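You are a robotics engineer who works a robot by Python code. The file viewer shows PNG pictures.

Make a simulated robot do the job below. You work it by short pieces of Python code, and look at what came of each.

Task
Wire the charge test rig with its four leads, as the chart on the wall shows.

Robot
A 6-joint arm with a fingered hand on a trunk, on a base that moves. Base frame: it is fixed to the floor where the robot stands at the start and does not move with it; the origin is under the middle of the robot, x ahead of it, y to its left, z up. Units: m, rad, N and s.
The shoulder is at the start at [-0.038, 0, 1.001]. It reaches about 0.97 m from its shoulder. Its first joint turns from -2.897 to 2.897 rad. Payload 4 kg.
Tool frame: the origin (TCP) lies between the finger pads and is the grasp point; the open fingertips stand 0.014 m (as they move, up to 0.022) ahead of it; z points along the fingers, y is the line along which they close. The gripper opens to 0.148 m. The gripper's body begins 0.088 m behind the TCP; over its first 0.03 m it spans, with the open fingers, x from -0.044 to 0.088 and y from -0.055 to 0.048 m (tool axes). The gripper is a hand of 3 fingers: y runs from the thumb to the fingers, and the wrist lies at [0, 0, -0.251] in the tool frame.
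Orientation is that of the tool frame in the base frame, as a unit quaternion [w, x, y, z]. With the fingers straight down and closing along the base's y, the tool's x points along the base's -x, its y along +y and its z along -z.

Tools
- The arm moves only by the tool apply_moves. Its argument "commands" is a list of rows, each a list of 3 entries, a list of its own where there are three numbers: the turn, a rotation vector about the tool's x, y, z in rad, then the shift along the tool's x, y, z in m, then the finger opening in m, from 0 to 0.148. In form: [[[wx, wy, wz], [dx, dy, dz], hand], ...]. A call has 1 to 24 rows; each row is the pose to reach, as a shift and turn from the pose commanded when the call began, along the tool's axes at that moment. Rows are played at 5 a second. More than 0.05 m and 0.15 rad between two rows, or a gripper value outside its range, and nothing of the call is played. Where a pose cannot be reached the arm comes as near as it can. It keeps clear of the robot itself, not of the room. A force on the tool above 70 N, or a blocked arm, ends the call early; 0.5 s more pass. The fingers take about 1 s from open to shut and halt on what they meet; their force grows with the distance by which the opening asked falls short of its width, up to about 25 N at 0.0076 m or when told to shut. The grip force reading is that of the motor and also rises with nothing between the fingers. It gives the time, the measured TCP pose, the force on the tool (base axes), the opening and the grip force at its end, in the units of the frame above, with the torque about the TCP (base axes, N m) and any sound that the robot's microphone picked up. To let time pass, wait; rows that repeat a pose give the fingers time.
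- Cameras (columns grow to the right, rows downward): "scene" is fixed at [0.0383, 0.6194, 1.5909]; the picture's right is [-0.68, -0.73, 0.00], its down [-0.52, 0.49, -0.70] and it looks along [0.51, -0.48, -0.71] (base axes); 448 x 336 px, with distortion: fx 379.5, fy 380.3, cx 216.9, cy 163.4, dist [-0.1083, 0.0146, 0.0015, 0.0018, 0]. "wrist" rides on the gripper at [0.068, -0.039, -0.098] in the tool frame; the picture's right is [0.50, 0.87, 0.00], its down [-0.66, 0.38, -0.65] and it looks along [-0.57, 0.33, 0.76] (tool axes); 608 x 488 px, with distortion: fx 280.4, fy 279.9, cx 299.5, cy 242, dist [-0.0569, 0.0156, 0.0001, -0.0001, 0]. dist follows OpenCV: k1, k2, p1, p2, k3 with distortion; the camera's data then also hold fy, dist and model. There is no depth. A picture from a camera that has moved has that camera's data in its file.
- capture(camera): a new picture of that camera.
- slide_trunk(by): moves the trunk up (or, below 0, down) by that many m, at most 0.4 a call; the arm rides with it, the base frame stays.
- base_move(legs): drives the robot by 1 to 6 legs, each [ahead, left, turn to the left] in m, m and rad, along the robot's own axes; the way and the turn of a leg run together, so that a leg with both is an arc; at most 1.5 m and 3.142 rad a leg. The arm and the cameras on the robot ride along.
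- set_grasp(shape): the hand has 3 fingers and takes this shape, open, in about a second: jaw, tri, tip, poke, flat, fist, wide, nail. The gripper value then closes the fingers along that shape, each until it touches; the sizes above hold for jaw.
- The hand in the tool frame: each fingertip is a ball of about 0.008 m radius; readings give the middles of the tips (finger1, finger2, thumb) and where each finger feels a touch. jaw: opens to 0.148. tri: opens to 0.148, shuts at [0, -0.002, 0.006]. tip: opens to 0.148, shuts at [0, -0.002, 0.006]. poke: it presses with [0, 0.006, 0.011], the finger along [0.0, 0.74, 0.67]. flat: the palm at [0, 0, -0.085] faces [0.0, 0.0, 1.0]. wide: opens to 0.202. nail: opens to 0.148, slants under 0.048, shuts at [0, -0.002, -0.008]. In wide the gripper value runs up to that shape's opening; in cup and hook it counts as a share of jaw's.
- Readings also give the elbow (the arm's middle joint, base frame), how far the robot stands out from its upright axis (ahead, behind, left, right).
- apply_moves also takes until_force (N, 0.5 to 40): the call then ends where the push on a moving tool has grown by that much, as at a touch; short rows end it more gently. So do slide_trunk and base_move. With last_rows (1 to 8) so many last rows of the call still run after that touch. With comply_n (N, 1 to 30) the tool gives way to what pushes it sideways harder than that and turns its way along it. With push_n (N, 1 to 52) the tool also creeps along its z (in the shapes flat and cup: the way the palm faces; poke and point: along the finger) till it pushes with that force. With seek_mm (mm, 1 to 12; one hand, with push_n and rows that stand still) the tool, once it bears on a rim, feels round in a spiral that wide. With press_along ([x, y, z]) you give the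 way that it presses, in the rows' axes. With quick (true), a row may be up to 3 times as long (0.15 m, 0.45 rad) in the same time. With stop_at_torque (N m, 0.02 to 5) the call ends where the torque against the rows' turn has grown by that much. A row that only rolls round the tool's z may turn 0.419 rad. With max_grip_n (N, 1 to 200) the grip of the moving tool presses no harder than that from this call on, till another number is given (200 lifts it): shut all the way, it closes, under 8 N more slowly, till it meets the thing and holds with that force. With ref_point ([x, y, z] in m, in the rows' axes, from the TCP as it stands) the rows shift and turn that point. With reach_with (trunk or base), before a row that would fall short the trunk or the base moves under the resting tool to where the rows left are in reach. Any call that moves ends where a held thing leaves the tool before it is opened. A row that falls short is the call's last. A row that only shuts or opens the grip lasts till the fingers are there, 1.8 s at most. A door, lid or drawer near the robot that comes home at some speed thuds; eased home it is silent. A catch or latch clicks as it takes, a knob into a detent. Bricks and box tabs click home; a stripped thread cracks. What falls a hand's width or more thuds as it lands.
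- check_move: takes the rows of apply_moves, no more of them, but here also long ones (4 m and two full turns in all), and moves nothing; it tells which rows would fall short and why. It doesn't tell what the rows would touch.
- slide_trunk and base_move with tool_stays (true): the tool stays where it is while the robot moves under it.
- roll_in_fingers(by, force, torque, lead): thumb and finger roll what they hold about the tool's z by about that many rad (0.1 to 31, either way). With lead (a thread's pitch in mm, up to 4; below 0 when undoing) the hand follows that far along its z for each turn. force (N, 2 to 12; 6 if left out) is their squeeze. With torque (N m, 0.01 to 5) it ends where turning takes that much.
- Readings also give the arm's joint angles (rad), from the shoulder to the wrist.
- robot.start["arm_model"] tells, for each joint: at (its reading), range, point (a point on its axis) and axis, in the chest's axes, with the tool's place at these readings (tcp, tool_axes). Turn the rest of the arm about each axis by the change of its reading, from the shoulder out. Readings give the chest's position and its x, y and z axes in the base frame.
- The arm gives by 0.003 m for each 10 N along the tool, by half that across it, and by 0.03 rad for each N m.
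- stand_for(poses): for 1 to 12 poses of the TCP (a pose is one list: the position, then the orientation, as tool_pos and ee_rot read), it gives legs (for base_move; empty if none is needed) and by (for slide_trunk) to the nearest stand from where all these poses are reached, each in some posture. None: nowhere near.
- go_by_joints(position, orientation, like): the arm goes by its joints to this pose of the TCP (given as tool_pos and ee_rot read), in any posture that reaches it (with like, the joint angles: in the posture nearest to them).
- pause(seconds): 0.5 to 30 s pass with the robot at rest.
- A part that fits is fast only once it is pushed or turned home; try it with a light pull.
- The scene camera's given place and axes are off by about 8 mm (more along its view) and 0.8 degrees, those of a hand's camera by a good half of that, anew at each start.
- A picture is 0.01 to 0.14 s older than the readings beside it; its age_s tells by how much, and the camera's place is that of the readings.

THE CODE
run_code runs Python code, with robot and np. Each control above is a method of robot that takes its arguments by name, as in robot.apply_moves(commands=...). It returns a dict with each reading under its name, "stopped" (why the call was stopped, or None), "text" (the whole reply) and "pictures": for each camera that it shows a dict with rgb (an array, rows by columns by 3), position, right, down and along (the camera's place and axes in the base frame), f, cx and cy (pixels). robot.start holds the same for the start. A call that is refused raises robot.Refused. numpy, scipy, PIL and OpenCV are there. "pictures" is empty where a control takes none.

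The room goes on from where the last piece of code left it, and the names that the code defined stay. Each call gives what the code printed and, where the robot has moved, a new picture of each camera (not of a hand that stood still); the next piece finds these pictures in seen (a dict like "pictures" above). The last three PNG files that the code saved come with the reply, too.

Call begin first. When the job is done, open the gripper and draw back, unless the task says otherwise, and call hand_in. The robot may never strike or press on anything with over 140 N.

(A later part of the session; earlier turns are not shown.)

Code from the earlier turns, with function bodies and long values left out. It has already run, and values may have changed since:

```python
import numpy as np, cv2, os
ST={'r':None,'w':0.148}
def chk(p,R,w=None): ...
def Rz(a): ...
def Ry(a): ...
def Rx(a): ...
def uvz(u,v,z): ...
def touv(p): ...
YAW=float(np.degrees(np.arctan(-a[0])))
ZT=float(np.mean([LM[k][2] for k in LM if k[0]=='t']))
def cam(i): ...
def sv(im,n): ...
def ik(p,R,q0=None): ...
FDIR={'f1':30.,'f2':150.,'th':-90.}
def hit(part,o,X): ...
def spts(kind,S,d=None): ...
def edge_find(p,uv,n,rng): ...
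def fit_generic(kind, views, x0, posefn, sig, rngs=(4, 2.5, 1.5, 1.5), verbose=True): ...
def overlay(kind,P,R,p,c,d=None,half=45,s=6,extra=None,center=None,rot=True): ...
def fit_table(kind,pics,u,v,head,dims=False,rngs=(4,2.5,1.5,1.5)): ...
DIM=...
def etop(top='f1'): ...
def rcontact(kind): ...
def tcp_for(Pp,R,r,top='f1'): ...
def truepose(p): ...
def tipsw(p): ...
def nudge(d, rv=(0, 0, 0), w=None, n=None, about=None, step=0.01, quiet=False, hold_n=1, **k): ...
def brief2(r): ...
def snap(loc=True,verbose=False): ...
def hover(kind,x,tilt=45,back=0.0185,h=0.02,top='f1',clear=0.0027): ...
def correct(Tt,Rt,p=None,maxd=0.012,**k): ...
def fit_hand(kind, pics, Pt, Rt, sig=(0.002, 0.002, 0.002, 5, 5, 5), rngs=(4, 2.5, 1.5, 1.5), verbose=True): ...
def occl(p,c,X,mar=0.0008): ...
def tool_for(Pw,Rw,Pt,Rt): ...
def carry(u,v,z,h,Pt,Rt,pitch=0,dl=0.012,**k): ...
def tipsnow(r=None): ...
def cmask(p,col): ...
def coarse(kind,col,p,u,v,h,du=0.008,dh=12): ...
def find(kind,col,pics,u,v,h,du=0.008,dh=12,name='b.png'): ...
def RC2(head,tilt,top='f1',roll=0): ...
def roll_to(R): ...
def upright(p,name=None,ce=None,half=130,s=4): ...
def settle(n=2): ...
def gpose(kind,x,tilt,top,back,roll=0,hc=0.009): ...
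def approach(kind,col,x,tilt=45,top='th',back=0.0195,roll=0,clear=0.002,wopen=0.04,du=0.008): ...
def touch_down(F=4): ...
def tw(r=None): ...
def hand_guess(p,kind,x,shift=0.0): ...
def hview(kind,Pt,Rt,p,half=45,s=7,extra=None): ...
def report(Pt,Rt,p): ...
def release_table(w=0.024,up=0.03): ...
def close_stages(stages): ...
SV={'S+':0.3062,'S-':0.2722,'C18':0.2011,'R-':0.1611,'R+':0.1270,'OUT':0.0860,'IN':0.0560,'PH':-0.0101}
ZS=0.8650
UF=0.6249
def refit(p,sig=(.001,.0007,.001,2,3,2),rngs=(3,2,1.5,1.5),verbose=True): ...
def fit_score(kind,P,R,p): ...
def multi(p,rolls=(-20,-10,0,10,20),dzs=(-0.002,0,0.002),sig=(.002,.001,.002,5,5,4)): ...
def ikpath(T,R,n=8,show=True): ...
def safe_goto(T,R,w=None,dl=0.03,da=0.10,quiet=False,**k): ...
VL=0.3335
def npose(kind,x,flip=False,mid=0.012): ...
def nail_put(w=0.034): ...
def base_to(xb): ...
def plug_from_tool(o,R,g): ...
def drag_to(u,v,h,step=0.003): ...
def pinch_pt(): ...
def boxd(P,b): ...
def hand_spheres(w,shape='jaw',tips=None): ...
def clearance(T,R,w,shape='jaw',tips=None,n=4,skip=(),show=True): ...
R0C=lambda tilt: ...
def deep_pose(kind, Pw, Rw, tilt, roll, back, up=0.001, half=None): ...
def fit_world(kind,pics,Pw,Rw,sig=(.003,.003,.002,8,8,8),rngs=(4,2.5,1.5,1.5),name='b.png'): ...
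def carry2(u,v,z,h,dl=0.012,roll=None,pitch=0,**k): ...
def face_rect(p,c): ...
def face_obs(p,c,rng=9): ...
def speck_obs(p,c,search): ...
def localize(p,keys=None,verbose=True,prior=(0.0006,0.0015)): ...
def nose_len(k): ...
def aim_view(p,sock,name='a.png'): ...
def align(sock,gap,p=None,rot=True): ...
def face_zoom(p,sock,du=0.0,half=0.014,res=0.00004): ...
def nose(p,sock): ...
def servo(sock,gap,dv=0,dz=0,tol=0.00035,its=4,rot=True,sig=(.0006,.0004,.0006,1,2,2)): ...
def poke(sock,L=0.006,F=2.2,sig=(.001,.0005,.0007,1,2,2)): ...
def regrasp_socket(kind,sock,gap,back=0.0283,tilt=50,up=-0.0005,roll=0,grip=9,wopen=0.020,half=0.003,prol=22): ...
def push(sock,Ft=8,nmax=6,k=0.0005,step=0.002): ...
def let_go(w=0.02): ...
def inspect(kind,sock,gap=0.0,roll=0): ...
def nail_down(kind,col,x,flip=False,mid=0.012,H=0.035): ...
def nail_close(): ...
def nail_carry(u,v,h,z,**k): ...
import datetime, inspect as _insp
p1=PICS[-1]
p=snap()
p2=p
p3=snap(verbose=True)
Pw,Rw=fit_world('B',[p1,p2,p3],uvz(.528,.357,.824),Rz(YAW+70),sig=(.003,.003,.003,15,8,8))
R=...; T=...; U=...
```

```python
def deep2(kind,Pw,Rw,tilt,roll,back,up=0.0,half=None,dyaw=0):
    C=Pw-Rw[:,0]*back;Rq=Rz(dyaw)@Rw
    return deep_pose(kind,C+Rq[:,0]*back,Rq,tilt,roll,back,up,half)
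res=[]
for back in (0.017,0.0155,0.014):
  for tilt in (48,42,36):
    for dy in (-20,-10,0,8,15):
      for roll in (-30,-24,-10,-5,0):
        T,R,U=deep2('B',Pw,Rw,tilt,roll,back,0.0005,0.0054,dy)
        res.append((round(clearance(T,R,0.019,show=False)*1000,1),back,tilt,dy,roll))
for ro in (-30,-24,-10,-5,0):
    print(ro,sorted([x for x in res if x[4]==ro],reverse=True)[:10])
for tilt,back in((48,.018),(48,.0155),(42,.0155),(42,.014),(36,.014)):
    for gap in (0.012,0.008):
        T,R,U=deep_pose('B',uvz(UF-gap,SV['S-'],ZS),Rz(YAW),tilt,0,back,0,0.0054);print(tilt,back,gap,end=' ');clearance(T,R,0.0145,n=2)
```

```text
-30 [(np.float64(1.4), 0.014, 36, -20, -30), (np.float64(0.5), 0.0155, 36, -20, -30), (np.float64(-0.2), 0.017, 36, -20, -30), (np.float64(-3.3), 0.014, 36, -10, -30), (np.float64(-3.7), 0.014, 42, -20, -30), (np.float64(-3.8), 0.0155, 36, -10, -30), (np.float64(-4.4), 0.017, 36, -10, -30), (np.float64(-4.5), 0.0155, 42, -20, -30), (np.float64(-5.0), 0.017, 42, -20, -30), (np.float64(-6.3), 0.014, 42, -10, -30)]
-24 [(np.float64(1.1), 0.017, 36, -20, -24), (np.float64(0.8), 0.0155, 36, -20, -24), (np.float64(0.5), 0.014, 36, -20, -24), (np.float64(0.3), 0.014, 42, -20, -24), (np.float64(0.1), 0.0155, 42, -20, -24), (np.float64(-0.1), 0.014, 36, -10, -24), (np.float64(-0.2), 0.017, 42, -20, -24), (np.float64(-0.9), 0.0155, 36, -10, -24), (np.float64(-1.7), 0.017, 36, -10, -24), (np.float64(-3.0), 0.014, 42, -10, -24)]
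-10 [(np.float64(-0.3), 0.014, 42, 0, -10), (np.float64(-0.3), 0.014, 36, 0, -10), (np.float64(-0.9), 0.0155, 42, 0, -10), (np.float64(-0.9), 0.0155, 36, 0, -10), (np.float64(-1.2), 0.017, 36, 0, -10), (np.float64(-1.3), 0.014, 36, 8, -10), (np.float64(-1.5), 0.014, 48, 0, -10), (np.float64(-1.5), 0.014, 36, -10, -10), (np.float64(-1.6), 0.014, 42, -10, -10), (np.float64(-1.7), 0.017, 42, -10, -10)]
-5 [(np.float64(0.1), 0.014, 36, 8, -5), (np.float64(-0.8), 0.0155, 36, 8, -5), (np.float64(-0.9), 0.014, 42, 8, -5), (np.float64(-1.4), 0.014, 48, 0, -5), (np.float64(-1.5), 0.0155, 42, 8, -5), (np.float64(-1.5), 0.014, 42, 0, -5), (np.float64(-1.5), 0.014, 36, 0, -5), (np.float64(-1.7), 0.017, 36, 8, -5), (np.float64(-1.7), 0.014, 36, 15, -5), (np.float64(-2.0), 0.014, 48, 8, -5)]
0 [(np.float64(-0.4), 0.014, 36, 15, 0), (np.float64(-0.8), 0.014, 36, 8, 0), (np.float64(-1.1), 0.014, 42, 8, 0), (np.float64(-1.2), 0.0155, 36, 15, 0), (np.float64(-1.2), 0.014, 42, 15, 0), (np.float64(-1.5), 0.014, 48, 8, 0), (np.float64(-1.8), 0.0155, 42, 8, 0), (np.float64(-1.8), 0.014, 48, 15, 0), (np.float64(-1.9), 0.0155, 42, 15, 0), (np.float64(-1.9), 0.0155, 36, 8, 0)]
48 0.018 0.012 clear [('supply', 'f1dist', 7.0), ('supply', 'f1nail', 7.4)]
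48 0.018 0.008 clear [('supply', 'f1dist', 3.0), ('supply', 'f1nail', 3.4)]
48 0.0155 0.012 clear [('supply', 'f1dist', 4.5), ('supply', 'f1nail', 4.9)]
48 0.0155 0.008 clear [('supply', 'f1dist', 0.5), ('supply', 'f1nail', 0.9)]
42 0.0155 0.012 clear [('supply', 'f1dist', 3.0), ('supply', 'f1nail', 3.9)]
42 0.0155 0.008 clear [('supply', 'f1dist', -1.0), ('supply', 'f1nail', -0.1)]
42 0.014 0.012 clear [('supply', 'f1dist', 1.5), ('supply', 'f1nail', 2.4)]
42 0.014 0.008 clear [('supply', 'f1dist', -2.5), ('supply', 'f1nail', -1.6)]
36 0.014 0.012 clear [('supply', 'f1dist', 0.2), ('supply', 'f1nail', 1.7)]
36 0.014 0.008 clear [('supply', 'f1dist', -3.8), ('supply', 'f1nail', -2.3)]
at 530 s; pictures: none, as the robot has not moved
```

```python
def plugclear(kind,Pw,Rw,T,R,w):
    C,rad,lab=hand_spheres(w);L=(T+C@R.T-Pw)@Rw;D=DIM[kind]
    if kind=='B':
        rr=np.hypot(L[:,1],L[:,2])-0.0054;ax=np.maximum(np.maximum(L[:,0],-D['L']-L[:,0]),0);d=np.hypot(np.maximum(rr,0),ax)+np.minimum(rr,0)*(ax==0)
    else: d=boxd(L,((-D['L'],0),(-D['W']/2,D['W']/2),(-D['H']/2,D['H']/2)))
    d=d-rad;i=np.argmin(d);return round(d[i]*1000,1),lab[i],np.round(L[[21+2,46],0]*1000,1)
C,rad,lab=hand_spheres(0.02);print(lab[23],lab[46])
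for dy in (-20,-25,-30):
  for tilt in (48,44,40):
    for roll in (-30,-26):
        T,R,U=deep2('B',Pw,Rw,tilt,roll,0.0155,0.0005,0.005,dy)
        print(dy,tilt,roll,plugclear('B',Pw,Rw,T,R,0.023),end=' ');clearance(T,R,0.023,n=3)
```

```text
f2dist thdist
-20 48 -30 (np.float64(2.1), 'f2dist', array([-22.8, -13.4])) clear [('table', 'thprox', -10.9), ('table', 'thmid', -8.9), ('table', 'thdist', -0.2)]
-20 48 -26 (np.float64(2.0), 'f2dist', array([-23. , -13.1])) clear [('table', 'thprox', -7.7), ('table', 'thmid', -5.7), ('table', 'thdist', 0.4)]
-20 44 -30 (np.float64(2.0), 'f2dist', array([-23.1, -13.6])) clear [('table', 'thprox', -7.5), ('table', 'thmid', -5.5), ('table', 'thdist', 0.8)]
-20 44 -26 (np.float64(1.9), 'f2dist', array([-23.2, -13.3])) clear [('table', 'thprox', -4.5), ('table', 'thmid', -2.5), ('table', 'thdist', 1.4)]
-20 40 -30 (np.float64(1.7), 'f1dist', array([-23.3, -13.8])) clear [('table', 'thprox', -4.1), ('table', 'thmid', -2.1), ('table', 'thdist', 1.8)]
-20 40 -26 (np.float64(1.8), 'f2dist', array([-23.4, -13.5])) clear [('table', 'thprox', -1.1), ('table', 'thmid', 0.4), ('table', 'f2nail', 1.6)]
-25 48 -30 (np.float64(1.5), 'f2dist', array([-24.1, -12.3])) clear [('table', 'thprox', -5.3), ('table', 'thmid', -3.3), ('table', 'thdist', 2.7)]
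-25 48 -26 (np.float64(1.4), 'f2dist', array([-24.2, -11.9])) clear [('table', 'thprox', -3.7), ('table', 'thmid', -1.7), ('table', 'f2nail', 1.3)]
-25 44 -30 (np.float64(1.4), 'f2dist', array([-24.3, -12.5])) clear [('table', 'thprox', -2.5), ('table', 'thmid', -0.5), ('table', 'f2nail', 2.9)]
-25 44 -26 (np.float64(1.3), 'f2dist', array([-24.4, -12.1])) clear [('table', 'thprox', -0.4), ('table', 'f2nail', 1.4), ('table', 'thmid', 1.6)]
-25 40 -30 (np.float64(1.3), 'f2dist', array([-24.4, -12.7])) clear [('table', 'thprox', 0.7), ('table', 'thmid', 2.7), ('table', 'f2nail', 3.1)]
-25 40 -26 (np.float64(1.2), 'f2dist', array([-24.6, -12.3])) clear [('table', 'f2nail', 1.6), ('table', 'f2dist', 2.5), ('table', 'thprox', 3.0)]
-30 48 -30 (np.float64(1.0), 'f2dist', array([-25.2, -11.2])) clear [('table', 'thprox', 0.4), ('table', 'thmid', 2.4), ('table', 'f2nail', 2.7)]
-30 48 -26 (np.float64(0.9), 'f2dist', array([-25.4, -10.8])) clear [('table', 'f2nail', 1.3), ('table', 'thprox', 1.8), ('table', 'f2dist', 2.2)]
-30 44 -30 (np.float64(0.9), 'f2dist', array([-25.4, -11.4])) clear [('table', 'f2nail', 2.9), ('table', 'thprox', 3.1), ('table', 'f2dist', 3.4)]
-30 44 -26 (np.float64(0.8), 'f2dist', array([-25.6, -11. ])) clear [('table', 'f2nail', 1.4), ('table', 'f2dist', 2.3), ('table', 'thprox', 4.8)]
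-30 40 -30 (np.float64(0.8), 'f2dist', array([-25.6, -11.6])) clear [('table', 'f2nail', 3.1), ('table', 'f2dist', 3.6), ('table', 'thprox', 6.1)]
-30 40 -26 (np.float64(0.7), 'f2dist', array([-25.8, -11.2])) clear [('table', 'f2nail', 1.6), ('table', 'f2dist', 2.5), ('table', 'thmid', 7.5)]
at 530 s; pictures: none, as the robot has not moved
```

```python
T,R,U=deep2('B',Pw,Rw,45,-29,0.015,0.0005,0.005,-27);clearance(T,R,0.023,n=5);print(plugclear('B',Pw,Rw,T,R,0.023))
print(ST['r']['robot x, y, heading'])
Q=ikpath(T+U*0.03,R,6)
print(chk(T+U*0.03,R)['text'][:300])
xb=ST['r']['robot x, y, heading'][0]
Ti,Ri,_=deep_pose('B',uvz(UF-0.02,SV['S-'],ZS),Rz(YAW),45,0,0.015,0,0.005)
for x in (xb,-0.06,-0.09,-0.12):
    sh=np.array([xb-x,0,0])
    print(x,[ (np.round(q,2),round(e,4)) for q,e in (ik(T+sh,R,Q[-1]),ik(Ti+sh,Ri,np.array([-0.3,0.5,0,1.3,0,0.6,1.])))])
```

```text
clear [('table', 'thprox', -0.2), ('table', 'thmid', 1.8), ('table', 'f2nail', 2.4), ('table', 'f2dist', 3.0), ('table', 'thdist', 5.2)]
(np.float64(1.1), 'f2dist', array([-24.2, -11.4]))
[-0.0168, -0.0022, 0.004]
[-0.73  0.23  0.    1.61  0.38  0.59  0.02] 0.0
[-0.79  0.21  0.    1.66  0.12  0.48  0.27] 0.0
[-0.86  0.2   0.    1.7  -0.26  0.41  0.64] 0.0
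[-0.92  0.21  0.    1.73 -0.68  0.42  1.06] 0.0
[-0.99  0.23  0.    1.75 -1.03  0.5   1.41] 0.0
[-1.05  0.26  0.    1.76 -1.26  0.61  1.64] 0.0
every row is in reach
fingertips at the last pose, as now bent (base frame): [[0.419, 0.502, 0.864], [0.435, 0.456, 0.858], [0.398, 0.473, 0.831]]
-0.0168 [(array([-1.  ,  0.28,  0.  ,  1.8 , -1.34,  0.56,  1.72]), np.float64(0.0)), (array([-0.86,  0.27,  0.  ,  1.62, -1.09,  0.64,  2.36]), np.float64(0.0))]
-0.06 [(array([-0.93,  0.33,  0.  ,  1.7 , -1.26,  0.51,  1.58]), np.float64(0.0)), (array([-0.8 ,  0.34,  0.  ,  1.49, -0.99,  0.62,  2.22]), np.float64(0.0))]
-0.09 [(array([-0.88,  0.37,  0.  ,  1.61, -1.18,  0.48,  1.47]), np.float64(0.0)), (array([-0.76,  0.4 ,  0.  ,  1.39, -0.91,  0.61,  2.11]), np.float64(0.0))]
-0.12 [(array([-0.84,  0.41,  0.  ,  1.53, -1.08,  0.47,  1.34]), np.float64(0.0)), (array([-0.72,  0.46,  0.  ,  1.27, -0.83,  0.62,  2.  ]), np.float64(0.0))]
at 530 s; pictures: scene, wrist
```

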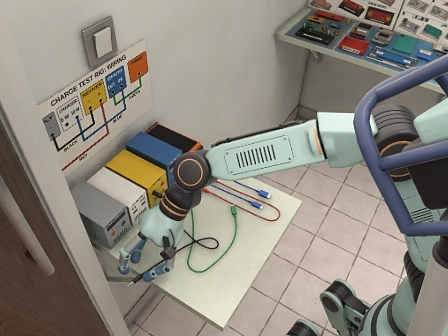

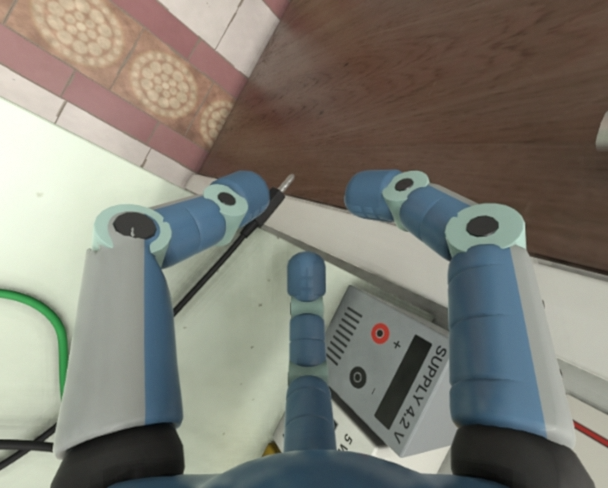

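```python
T,R,U=deep2('B',Pw,Rw,45,-28,0.015,0.0005,0.005,-28);clearance(T,R,0.023,n=3)
safe_goto(T+U*0.028,R,0.024,da=0.06);settle(4)
p=snap(verbose=True)
Pw2,Rw2=fit_world('B',[p],Pw,Rw,sig=(.001,.001,.001,3,3,3))
correct(T+U*0.014,R,p,maxd=0.02,quiet=True);p=snap(verbose=True)
print('err',np.round(touv(T+U*0.014-truepose(p)[0])*1000,1))
sv(upright(p,half=110,s=4),'a.png')
```

```text
clear [('table', 'thprox', 1.4), ('table', 'f2nail', 2.0), ('table', 'f2dist', 2.7)]
t 533.4 uvz [0.5157 0.361  0.8544] F [-0.6 -0.4  0.1] w 0.0242 ff 0.1 {} 
loc face 47 specks 1 median px 0.11 dx [ 0.   0.2 -0.2 -0.1 -0.5 -0.7]
fit n 47 rms 0.19 x [-0.0001  0.0003 -0.0002 -0.5131  0.451  -1.0725] sd [0.0002 0.0007 0.0005 2.959  1.476  1.9144]
front [0.5288 0.3576 0.8213] head/pitch/roll [70.4 10.3 -6.1]
corr mm [  1.7  -6.1 -11.7] deg [ 0.2  0.2 -0.1]
loc face 49 specks 0 median px 0.13 dx [ 0.3  0.3 -0.9  0.5  0.9  0.2]
err [-0.3  0.2 -0.3]
at 536 s; pictures: scene, wrist, b.png, a.png
```

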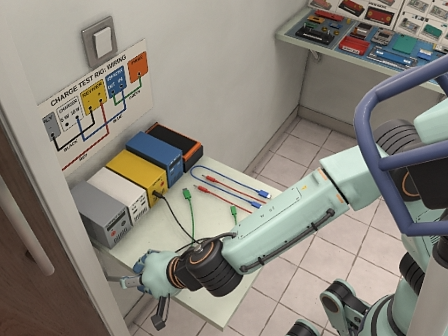

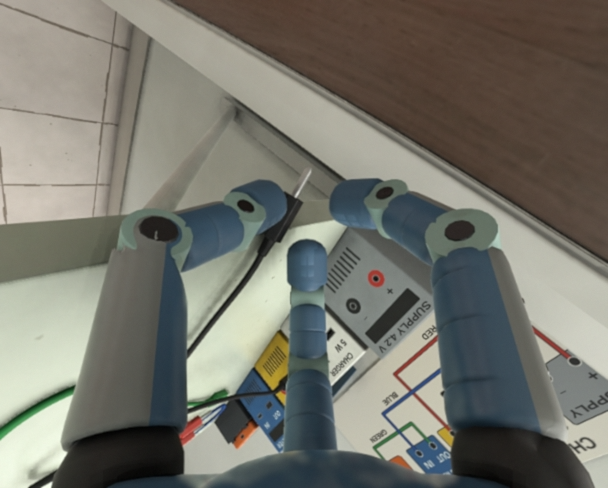

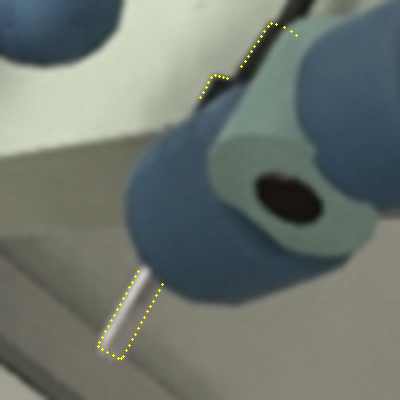

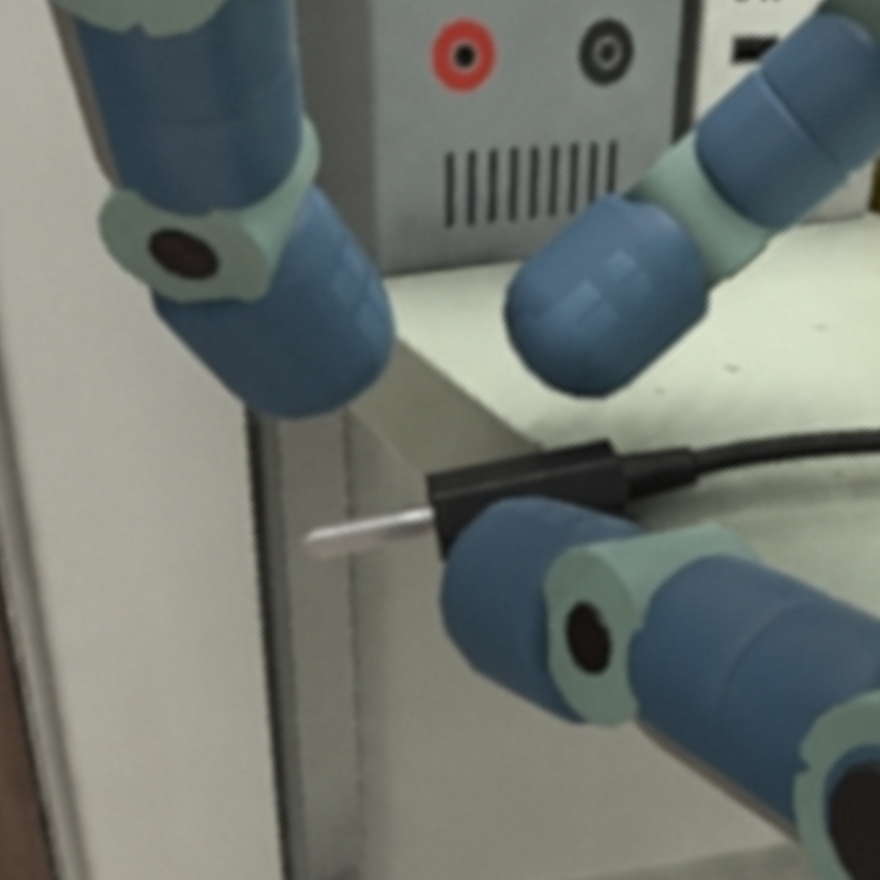

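```python
correct(T,R,p,maxd=0.02,step=0.002,until_force=5);r=settle(2);p=snap(verbose=True)
print('err',np.round(touv(T-truepose(p)[0])*1000,1),'F',np.round(touv(r['mean force']),1));tw()
Pw2,Rw2=fit_world('B',[p],Pw,Rw,sig=(.001,.001,.001,3,3,3))
print('tips in plug frame',np.round((np.array([uvz(*t) for t in tipsw(p)])-Pw2)@Rw2@Rx(-30)*1000,1))
sv(upright(p,half=110,s=4),'a.png')
```

```text
corr mm [  3.5  -6.7 -11.8] deg [-0.2 -0.1 -0.1]
t 538.0 uvz [0.5223 0.3475 0.8301] F [ 0.1 -0.2 -0. ] w 0.0242 ff 0.1 {} 
loc face 45 specks 0 median px 0.12 dx [ 0.3  0.3 -0.5 -1.1  0.3  0.3]
err [-0.9 -0.3  0.7] F [ 0.   0.2 -0.1]
   tips z-ZT [16.1 10.2 -7.4] f1-f2 gap 33.9 tool [[16.9, 10.4, 4.9], [-17.0, 8.9, 5.7], [0.3, -19.5, 5.5]]
fit n 136 rms 0.23 x [-0.0001  0.0002 -0.     -5.4981  1.0944 -2.5362] sd [0.0001 0.0004 0.0003 2.321  0.6664 0.9885]
front [0.5292 0.3574 0.8214] head/pitch/roll [ 68.8  10.7 -11.3]
tips in plug frame [[  5.7 -11.1  11.3]
 [-23.3 -13.5  -6.1]
 [-10.7  16.7  -0.2]]
at 539 s; pictures: scene, wrist, b.png, a.png
```

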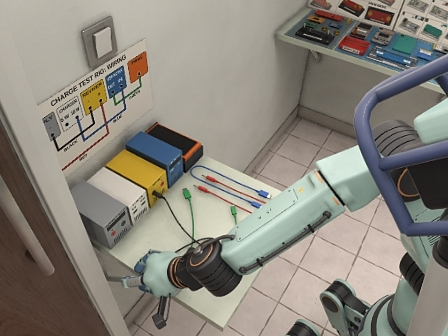

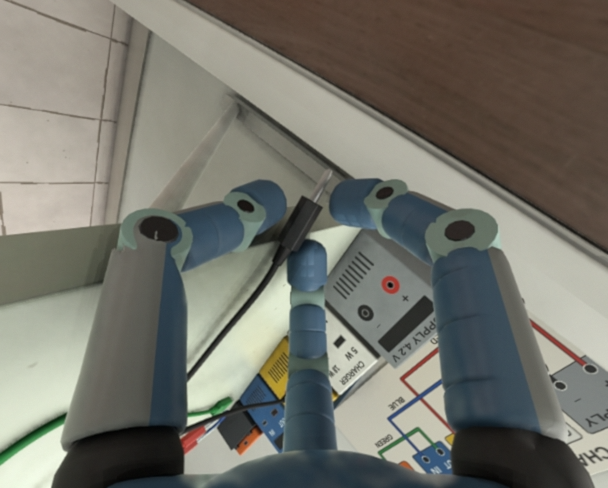

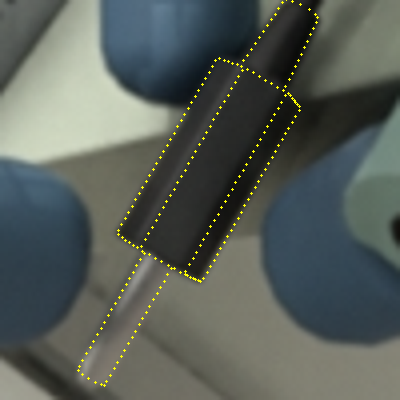

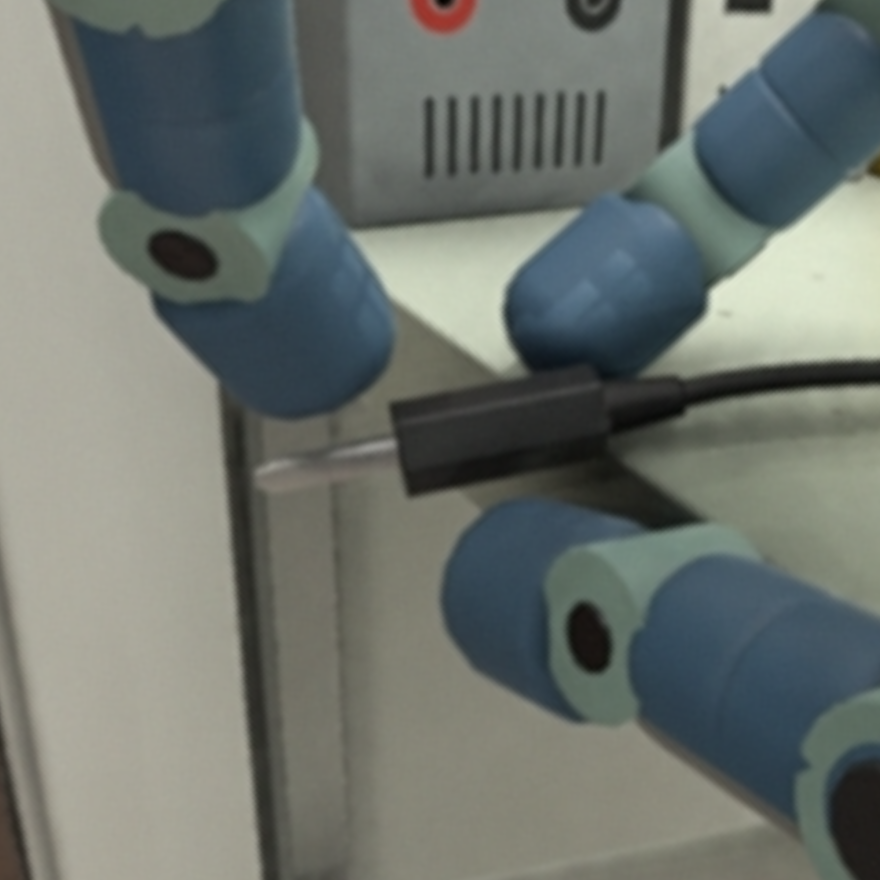

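```python
p4=p
Pw,Rw=fit_world('B',[p1,p2,p3,p4],Pw,Rw,sig=(.001,.001,.001,5,3,3))
def idealtips(w): 
    r=w/2+0.008;return np.array([[r*np.cos(np.radians(a)),r*np.sin(np.radians(a)),0.0055] for a in FDIR.values()])
o,Rr=truepose(p)
print(FDIR)
for w in (0.024,0.016,0.0135):
    print(w,np.round((o+idealtips(w)@Rr.T-Pw)@Rw@Rx(-30)*1000,1).tolist())
```

```text
fit n 512 rms 0.3 x [-0.     -0.     -0.0001 -1.0721 -0.221  -0.0254] sd [0.     0.     0.0001 1.2884 0.2329 0.1258]
front [0.5289 0.3577 0.8215] head/pitch/roll [71.6  9.7 -6.4]
{'f1': 30.0, 'f2': 150.0, 'th': -90.0}
0.024 [[6.4, -10.2, 11.2], [-24.3, -14.6, -4.1], [-10.7, 17.1, -1.5]]
0.016 [[3.2, -8.6, 9.3], [-21.4, -12.2, -2.9], [-10.5, 13.2, -0.9]]
0.0135 [[2.2, -8.2, 8.7], [-20.5, -11.4, -2.5], [-10.4, 12.0, -0.7]]
at 539 s; pictures: b.png
```

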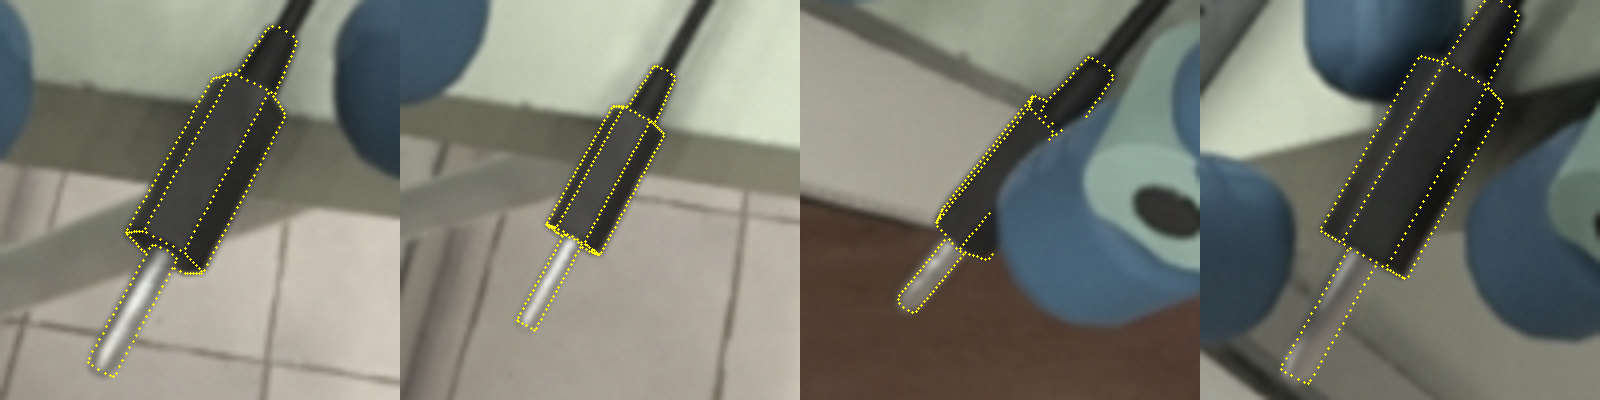

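```python
nudge(touv(U)*0.001+np.array([-0.0006,0,0]),hold_n=1,quiet=True)
r=nudge((0,0,0),w=0.008,n=1,hold_n=5,max_grip_n=5);tw();p=snap()
o,Rr=truepose(p)
C=Pw-Rw[:,0]*0.015;Rq=Rz(-24)@Rw;Pq=C+Rq[:,0]*0.015
ST['g']=dict(kind='B',col='k',top='f1');ST['Pt'],ST['Rt']=Rr.T@(Pq-o),Rr.T@Rq
res=multi(p,rolls=(-10,0,10),dzs=(0,),sig=(.002,.002,.002,5,6,8));print([(round(x[0],2),x[1]) for x in res])
ST['Pt'],ST['Rt']=res[0][3:]
im=refit(p);sv(np.ascontiguousarray(im),'b.png');sv(upright(p,half=110,s=4),'a.png')
```

```text
t 541.2 uvz [0.5207 0.348  0.8309] F [ 0.1 -0.  -0.2] w 0.011 ff 3.7 {'touch': [[0.0082, 0.0028, 0.0102], [-0.0095, 0.0011, 0.0049], [-0.0012, -0.0076, 0.0069]]} 
   tips z-ZT [12.7 11.  -2.3] f1-f2 gap 20.2 tool [[9.9, 5.1, 4.2], [-10.2, 6.8, 4.7], [0.0, -12.6, 6.1]]
[(0.41, 0), (0.39, 10), (0.38, -10)]
fit n 88 rms 0.24 x [-0.      0.0003  0.0002 -0.0197 -1.0626  1.9582] sd [0.0001 0.0004 0.0002 1.9809 0.7085 1.2878]
plug front uvz [0.5297 0.3588 0.8243] head/pitch(down+)/roll [61.1  4.2 -3.2] 
 tips in plug frame mm [[-1.8, 1.5, 8.4], [-17.8, -10.3, 4.9], [-13.5, 7.6, -7.1]]
at 541 s; pictures: scene, wrist, b.png, a.png
```

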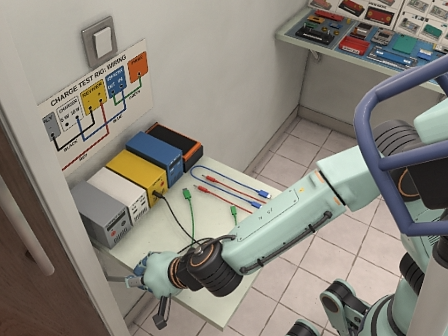

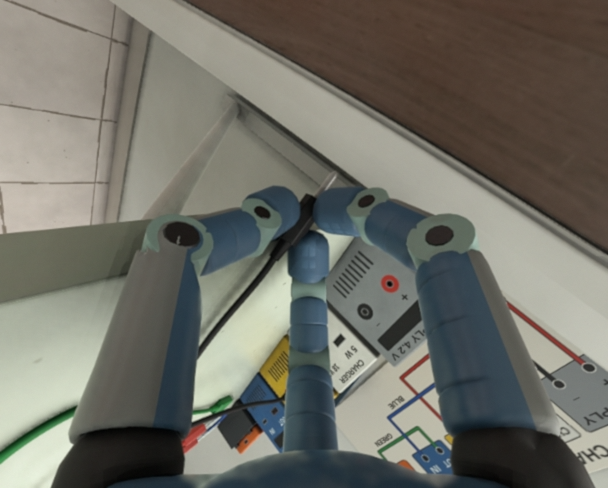

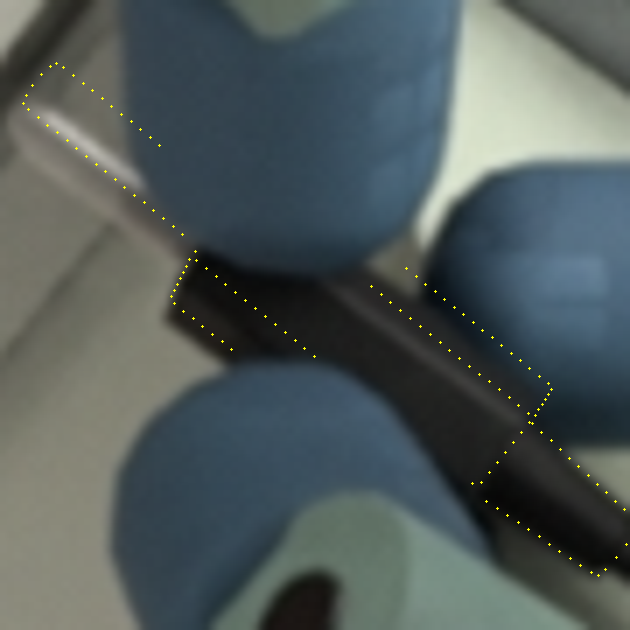

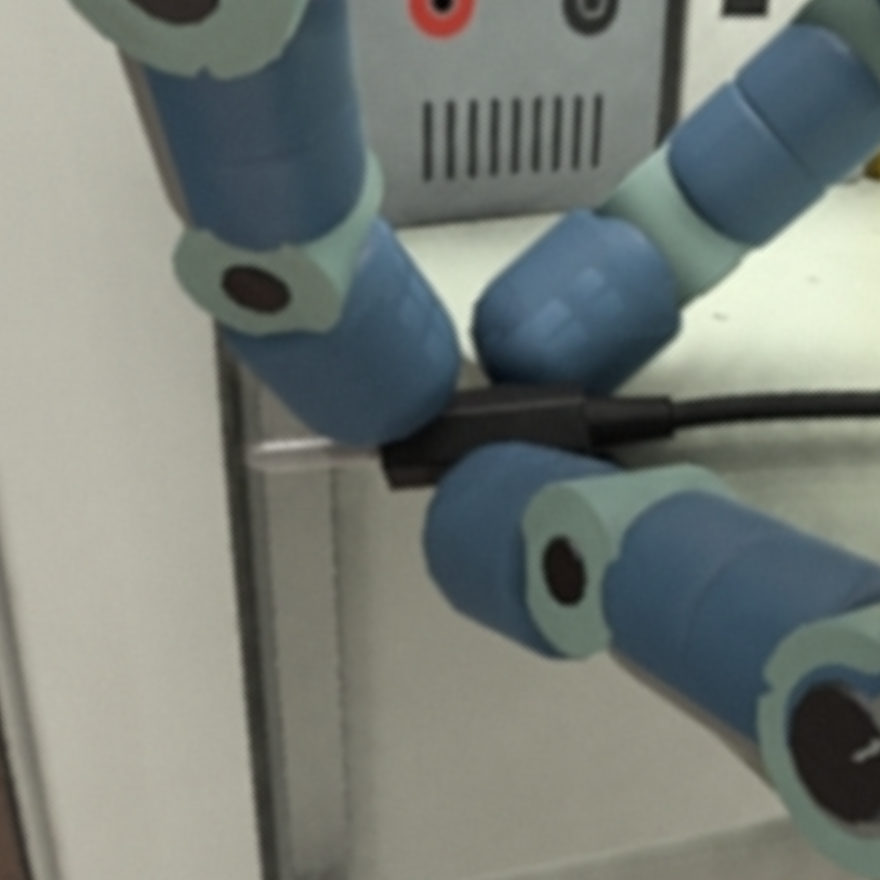

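```python
out=[]
P0,R0_=ST['Pt'].copy(),ST['Rt'].copy()
for dz in (-0.001,-0.003,-0.005):
  for dy in (-0.002,0,0.002):
    for pi in (0,8):
        Rq=R0_@Ry(pi);Pq=P0-R0_[:,0]*0.015+Rq[:,0]*0.015+R0_@[0,dy,dz]
        P_,R_=fit_hand('B',[p],Pq,Rq,sig=(.002,.002,.002,8,6,6),rngs=(3,2,1.5),verbose=False)
        out.append((fit_score('B',P_,R_,p)[0],P_,R_))
out.sort(key=lambda t:-t[0])
for s,P_,R_ in out[:6]:
    print(round(s,2),end=' ');report(P_,R_,p)
sv(np.hstack([hview('B',x[1],x[2],p,s=5) for x in out[:3]]),'b.png')
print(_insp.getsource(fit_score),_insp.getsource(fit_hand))
```

```text
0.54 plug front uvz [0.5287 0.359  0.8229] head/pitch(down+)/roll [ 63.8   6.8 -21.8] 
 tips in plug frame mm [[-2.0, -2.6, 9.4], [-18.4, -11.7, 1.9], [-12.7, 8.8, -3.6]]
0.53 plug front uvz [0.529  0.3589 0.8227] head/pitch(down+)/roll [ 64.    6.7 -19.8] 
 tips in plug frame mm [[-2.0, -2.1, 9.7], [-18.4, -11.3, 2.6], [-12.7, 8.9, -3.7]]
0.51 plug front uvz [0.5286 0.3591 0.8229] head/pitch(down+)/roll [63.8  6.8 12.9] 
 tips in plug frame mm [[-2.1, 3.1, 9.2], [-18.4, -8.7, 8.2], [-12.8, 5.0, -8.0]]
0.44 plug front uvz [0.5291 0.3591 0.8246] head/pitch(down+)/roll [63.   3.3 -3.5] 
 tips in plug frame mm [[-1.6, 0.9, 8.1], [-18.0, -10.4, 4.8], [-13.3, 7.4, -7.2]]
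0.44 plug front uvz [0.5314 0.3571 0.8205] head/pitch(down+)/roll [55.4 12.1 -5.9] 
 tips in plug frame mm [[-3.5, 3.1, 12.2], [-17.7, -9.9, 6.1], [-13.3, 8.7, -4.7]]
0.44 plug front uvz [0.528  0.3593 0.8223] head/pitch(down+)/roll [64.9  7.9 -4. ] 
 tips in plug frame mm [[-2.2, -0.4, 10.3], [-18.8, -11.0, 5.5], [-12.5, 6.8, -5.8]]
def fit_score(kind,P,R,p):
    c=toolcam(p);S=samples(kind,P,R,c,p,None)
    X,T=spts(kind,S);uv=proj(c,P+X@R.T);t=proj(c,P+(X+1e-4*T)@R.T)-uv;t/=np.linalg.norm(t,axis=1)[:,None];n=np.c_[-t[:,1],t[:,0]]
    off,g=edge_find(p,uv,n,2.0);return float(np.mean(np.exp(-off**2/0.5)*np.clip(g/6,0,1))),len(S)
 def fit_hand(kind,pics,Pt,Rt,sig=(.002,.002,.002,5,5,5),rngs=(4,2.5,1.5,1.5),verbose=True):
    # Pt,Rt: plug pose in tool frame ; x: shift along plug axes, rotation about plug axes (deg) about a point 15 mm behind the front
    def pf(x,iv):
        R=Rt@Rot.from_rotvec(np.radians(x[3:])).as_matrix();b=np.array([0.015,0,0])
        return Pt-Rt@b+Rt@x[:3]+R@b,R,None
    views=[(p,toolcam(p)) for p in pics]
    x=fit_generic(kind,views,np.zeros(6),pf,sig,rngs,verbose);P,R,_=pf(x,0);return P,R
at 541 s; pictures: b.png
```

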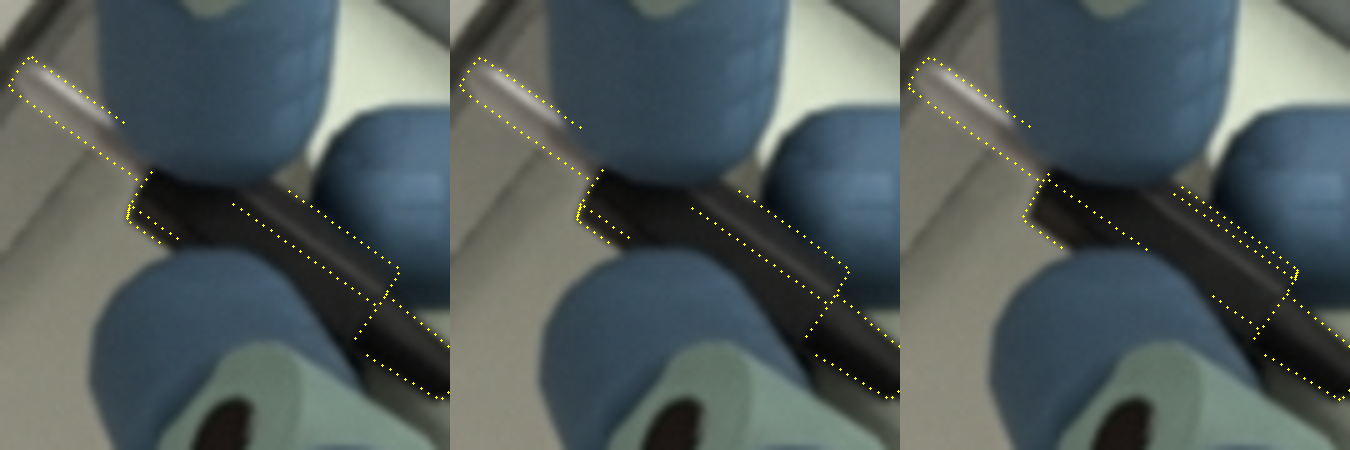

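```python
ST['Pt'],ST['Rt']=out[0][1],out[0][2]
r=nudge((0,0,0.012),step=0.003,hold_n=1);r=nudge((0,-0.01,0.03),step=0.008,hold_n=2);tw()
p=snap();im=refit(p,sig=(.001,.001,.001,8,4,4));sv(np.ascontiguousarray(im),'b.png')
for cr_ in (-10,0,10,20,30,40):
    T,R=tool_for(uvz(UF-0.009,SV['S-'],ZS),Rz(YAW)@Rx(cr_),ST['Pt'],ST['Rt'])
    print(cr_,'tool z',np.round(touv(R[:,2]),2),np.round(ik(T,R,np.array([-0.86,0.27,0,1.62,-1.09,0.64,2.36]))[0],2),end=' ');clearance(T,R,0.011,n=2)
```

```text
t 542.3 uvz [0.5213 0.3494 0.8426] F [-0.4 -0.6 -0.5] w 0.0121 ff 4.3 {'touch': [[0.008, 0.0008, 0.0086], [-0.0097, 0.0003, 0.0049], [-0.0023, -0.0071, 0.0064]]} 
t 543.9 uvz [0.5219 0.3392 0.8729] F [-0.2 -0.5 -0.1] w 0.0122 ff 4.5 {'touch': [[0.0083, 0.002, 0.0103], [-0.0086, 0.001, 0.0056], [-0.0019, -0.007, 0.0062]]} 
   tips z-ZT [53.6 53.2 39.7] f1-f2 gap 21.6 tool [[11.1, 4.5, 5.3], [-10.3, 7.3, 4.9], [0.0, -12.6, 6.1]]
fit n 85 rms 0.18 x [-0.0003 -0.0005 -0.0007 -1.243   2.1453 -2.9485] sd [0.0001 0.0004 0.0004 2.1952 1.5693 1.445 ]
plug front uvz [0.5308 0.348  0.8651] head/pitch(down+)/roll [ 60.1   7.7 -23.6] 
 tips in plug frame mm [[-0.6, -0.9, 10.0], [-17.5, -11.9, 2.3], [-12.8, 9.5, -2.6]]
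-10 tool z [ 0.55 -0.38 -0.75] [-0.95  0.55  0.    1.15 -0.97  1.23  2.16] clear [('supply', 'f1dist', 0.0), ('supply', 'f1nail', 0.8)]
0 tool z [ 0.55 -0.25 -0.8 ] [-0.91  0.47  0.    1.23 -0.86  1.08  2.19] clear [('supply', 'f1dist', 0.0), ('supply', 'f1nail', 0.8)]
10 tool z [ 0.55 -0.1  -0.83] [-0.85  0.4   0.    1.32 -0.74  0.92  2.19] clear [('supply', 'f1dist', 0.0), ('supply', 'f1nail', 0.8)]
20 tool z [ 0.55  0.04 -0.84] [-0.79  0.34  0.    1.4  -0.59  0.76  2.16] clear [('supply', 'f1dist', 0.0), ('supply', 'f1mid', 0.8)]
30 tool z [ 0.55  0.19 -0.82] [-0.73  0.29  0.    1.48 -0.39  0.59  2.06] clear [('supply', 'f1dist', 0.0), ('supply', 'f1mid', 0.6)]
40 tool z [ 0.55  0.33 -0.77] [-0.66  0.26  0.    1.56 -0.07  0.45  1.83] clear [('supply', 'f1dist', 0.0), ('supply', 'f1nail', 0.8)]
at 544 s; pictures: scene, wrist, b.png
```

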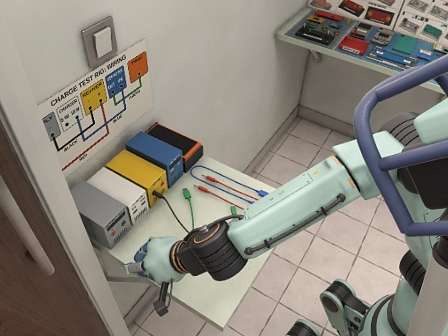

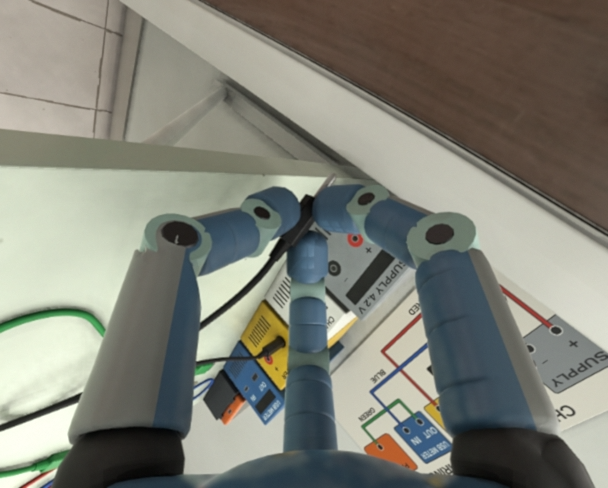

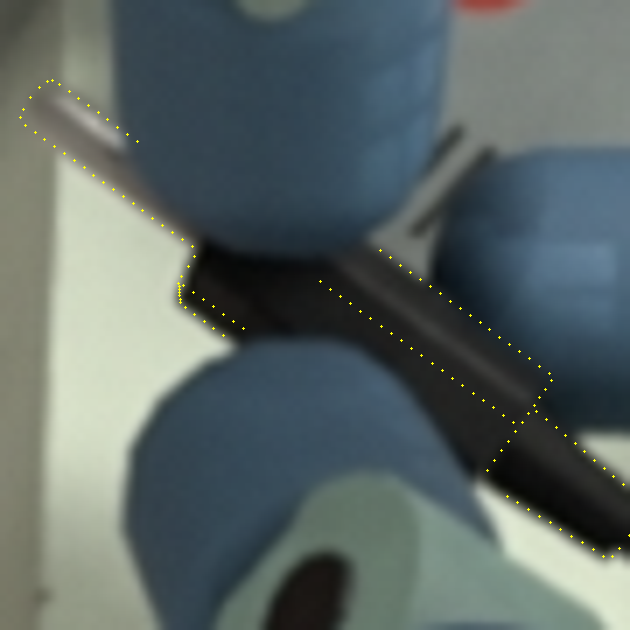

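```python
ST['croll']=10
carry2(0.560,0.305,0.868,30,roll=-5,pitch=3)
p=snap();refit(p)
carry2(UF-0.016-0.009,SV['S-'],ZS+0.001,0);settle(3)
p=snap(verbose=True);refit(p);tw();aim_view(p,'S-')
```

```text
t 546.6 uvz [0.5467 0.2981 0.8774] F [-1.1  0.3  0. ] w 0.012 ff 5.0 {'touch': [[0.0062, 0.0018, 0.0098], [-0.0092, 0.0009, 0.0046], [-0.0023, -0.0068, 0.005]]} 
fit n 87 rms 0.27 x [-0.     -0.0004 -0.0002  0.0469  3.2485 -2.9224] sd [0.0001 0.0003 0.0004 1.5172 0.8305 0.7425]
plug front uvz [0.5595 0.3022 0.8671] head/pitch(down+)/roll [26.7  6.2 -5.1] 
 tips in plug frame mm [[-2.3, -0.5, 10.9], [-17.1, -11.5, 1.9], [-13.8, 10.4, -1.3]]
t 549.0 uvz [0.5876 0.2723 0.8726] F [-0.   0.6 -0.6] w 0.012 ff 4.8 {'touch': [[0.0072, 0.002, 0.0107], [-0.0092, 0.0012, 0.0042], [-0.0017, -0.0069, 0.0062]]} 
loc face 37 specks 0 median px 0.25 dx [-0.6  0.2 -0.7 -0.9  0.1  0.1]
fit n 87 rms 0.21 x [-0.0002  0.0002  0.0003  0.1908 -0.6304 -1.7272] sd [0.0001 0.0003 0.0004 1.533  0.9299 0.8265]
plug front uvz [0.6012 0.2723 0.8643] head/pitch(down+)/roll [-2.1 -0.4  9.8] 
 tips in plug frame mm [[-1.8, -0.6, 11.9], [-16.5, -11.7, 1.7], [-13.9, 10.3, -1.6]]
   tips z-ZT [56.8 44.7 45.2] f1-f2 gap 21.1 tool [[10.4, 5.8, 3.9], [-10.6, 7.0, 5.2], [0.1, -12.7, 4.9]]
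nose gap/dv/dz mm [-7.72 -0.45 -0.59]
at 550 s; pictures: scene, wrist, a.png
```

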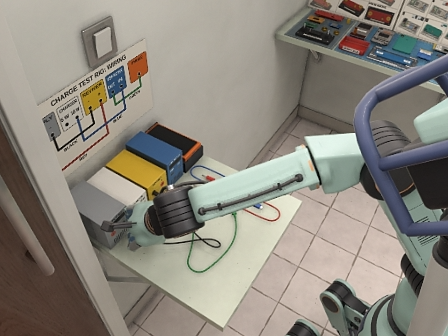

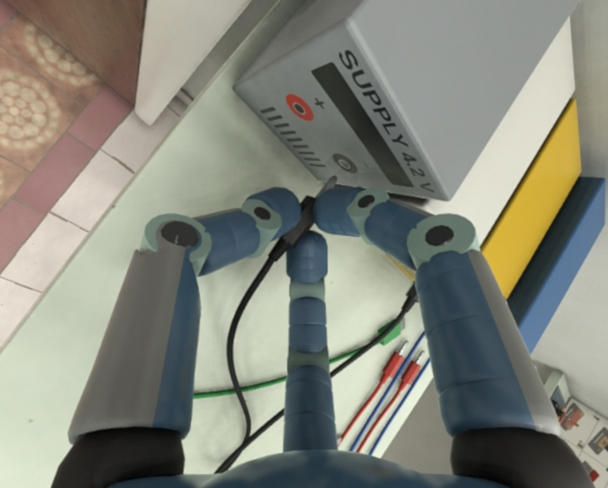

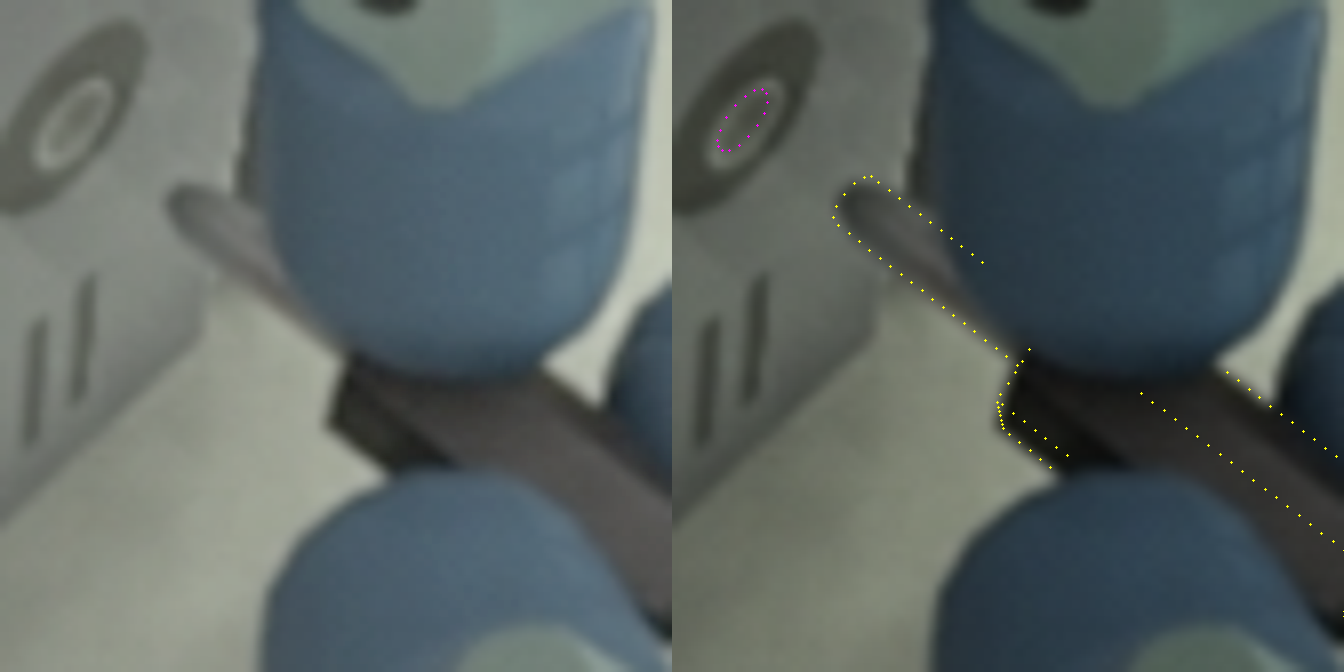

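```python
def onface(p,sock):
    e,N,Rw,o=nose(p,sock);c=cam(p);a=touv(c['position']);b=touv(N);s=(UF-a[0])/(b[0]-a[0]);X=a+(b-a)*s
    return X-[UF,SV[sock],ZS],s,(b-a)/np.linalg.norm(b-a)
p=servo('S-',0.0025,0.0002,0.0003)
p,e=poke('S-',0.006)
print(onface(p,'S-'));aim_view(p,'S-')
```

```text
servo its 4 nose mm [-2.67  0.25 -0.56] angles [ 0.2  0.9 10.1]
poke stopped False F [ 0.  -0.1  0.2] ff 5.2 nose mm [2.51 0.44 0.87] angles [ 0.1  1.7 10.1]
(array([0.    , 0.0038, 0.0064]), np.float64(0.950367836578677), array([ 0.3627, -0.4881, -0.7939]))
nose gap/dv/dz mm [2.51 0.44 0.87]
at 557 s; pictures: scene, wrist, a.png
```

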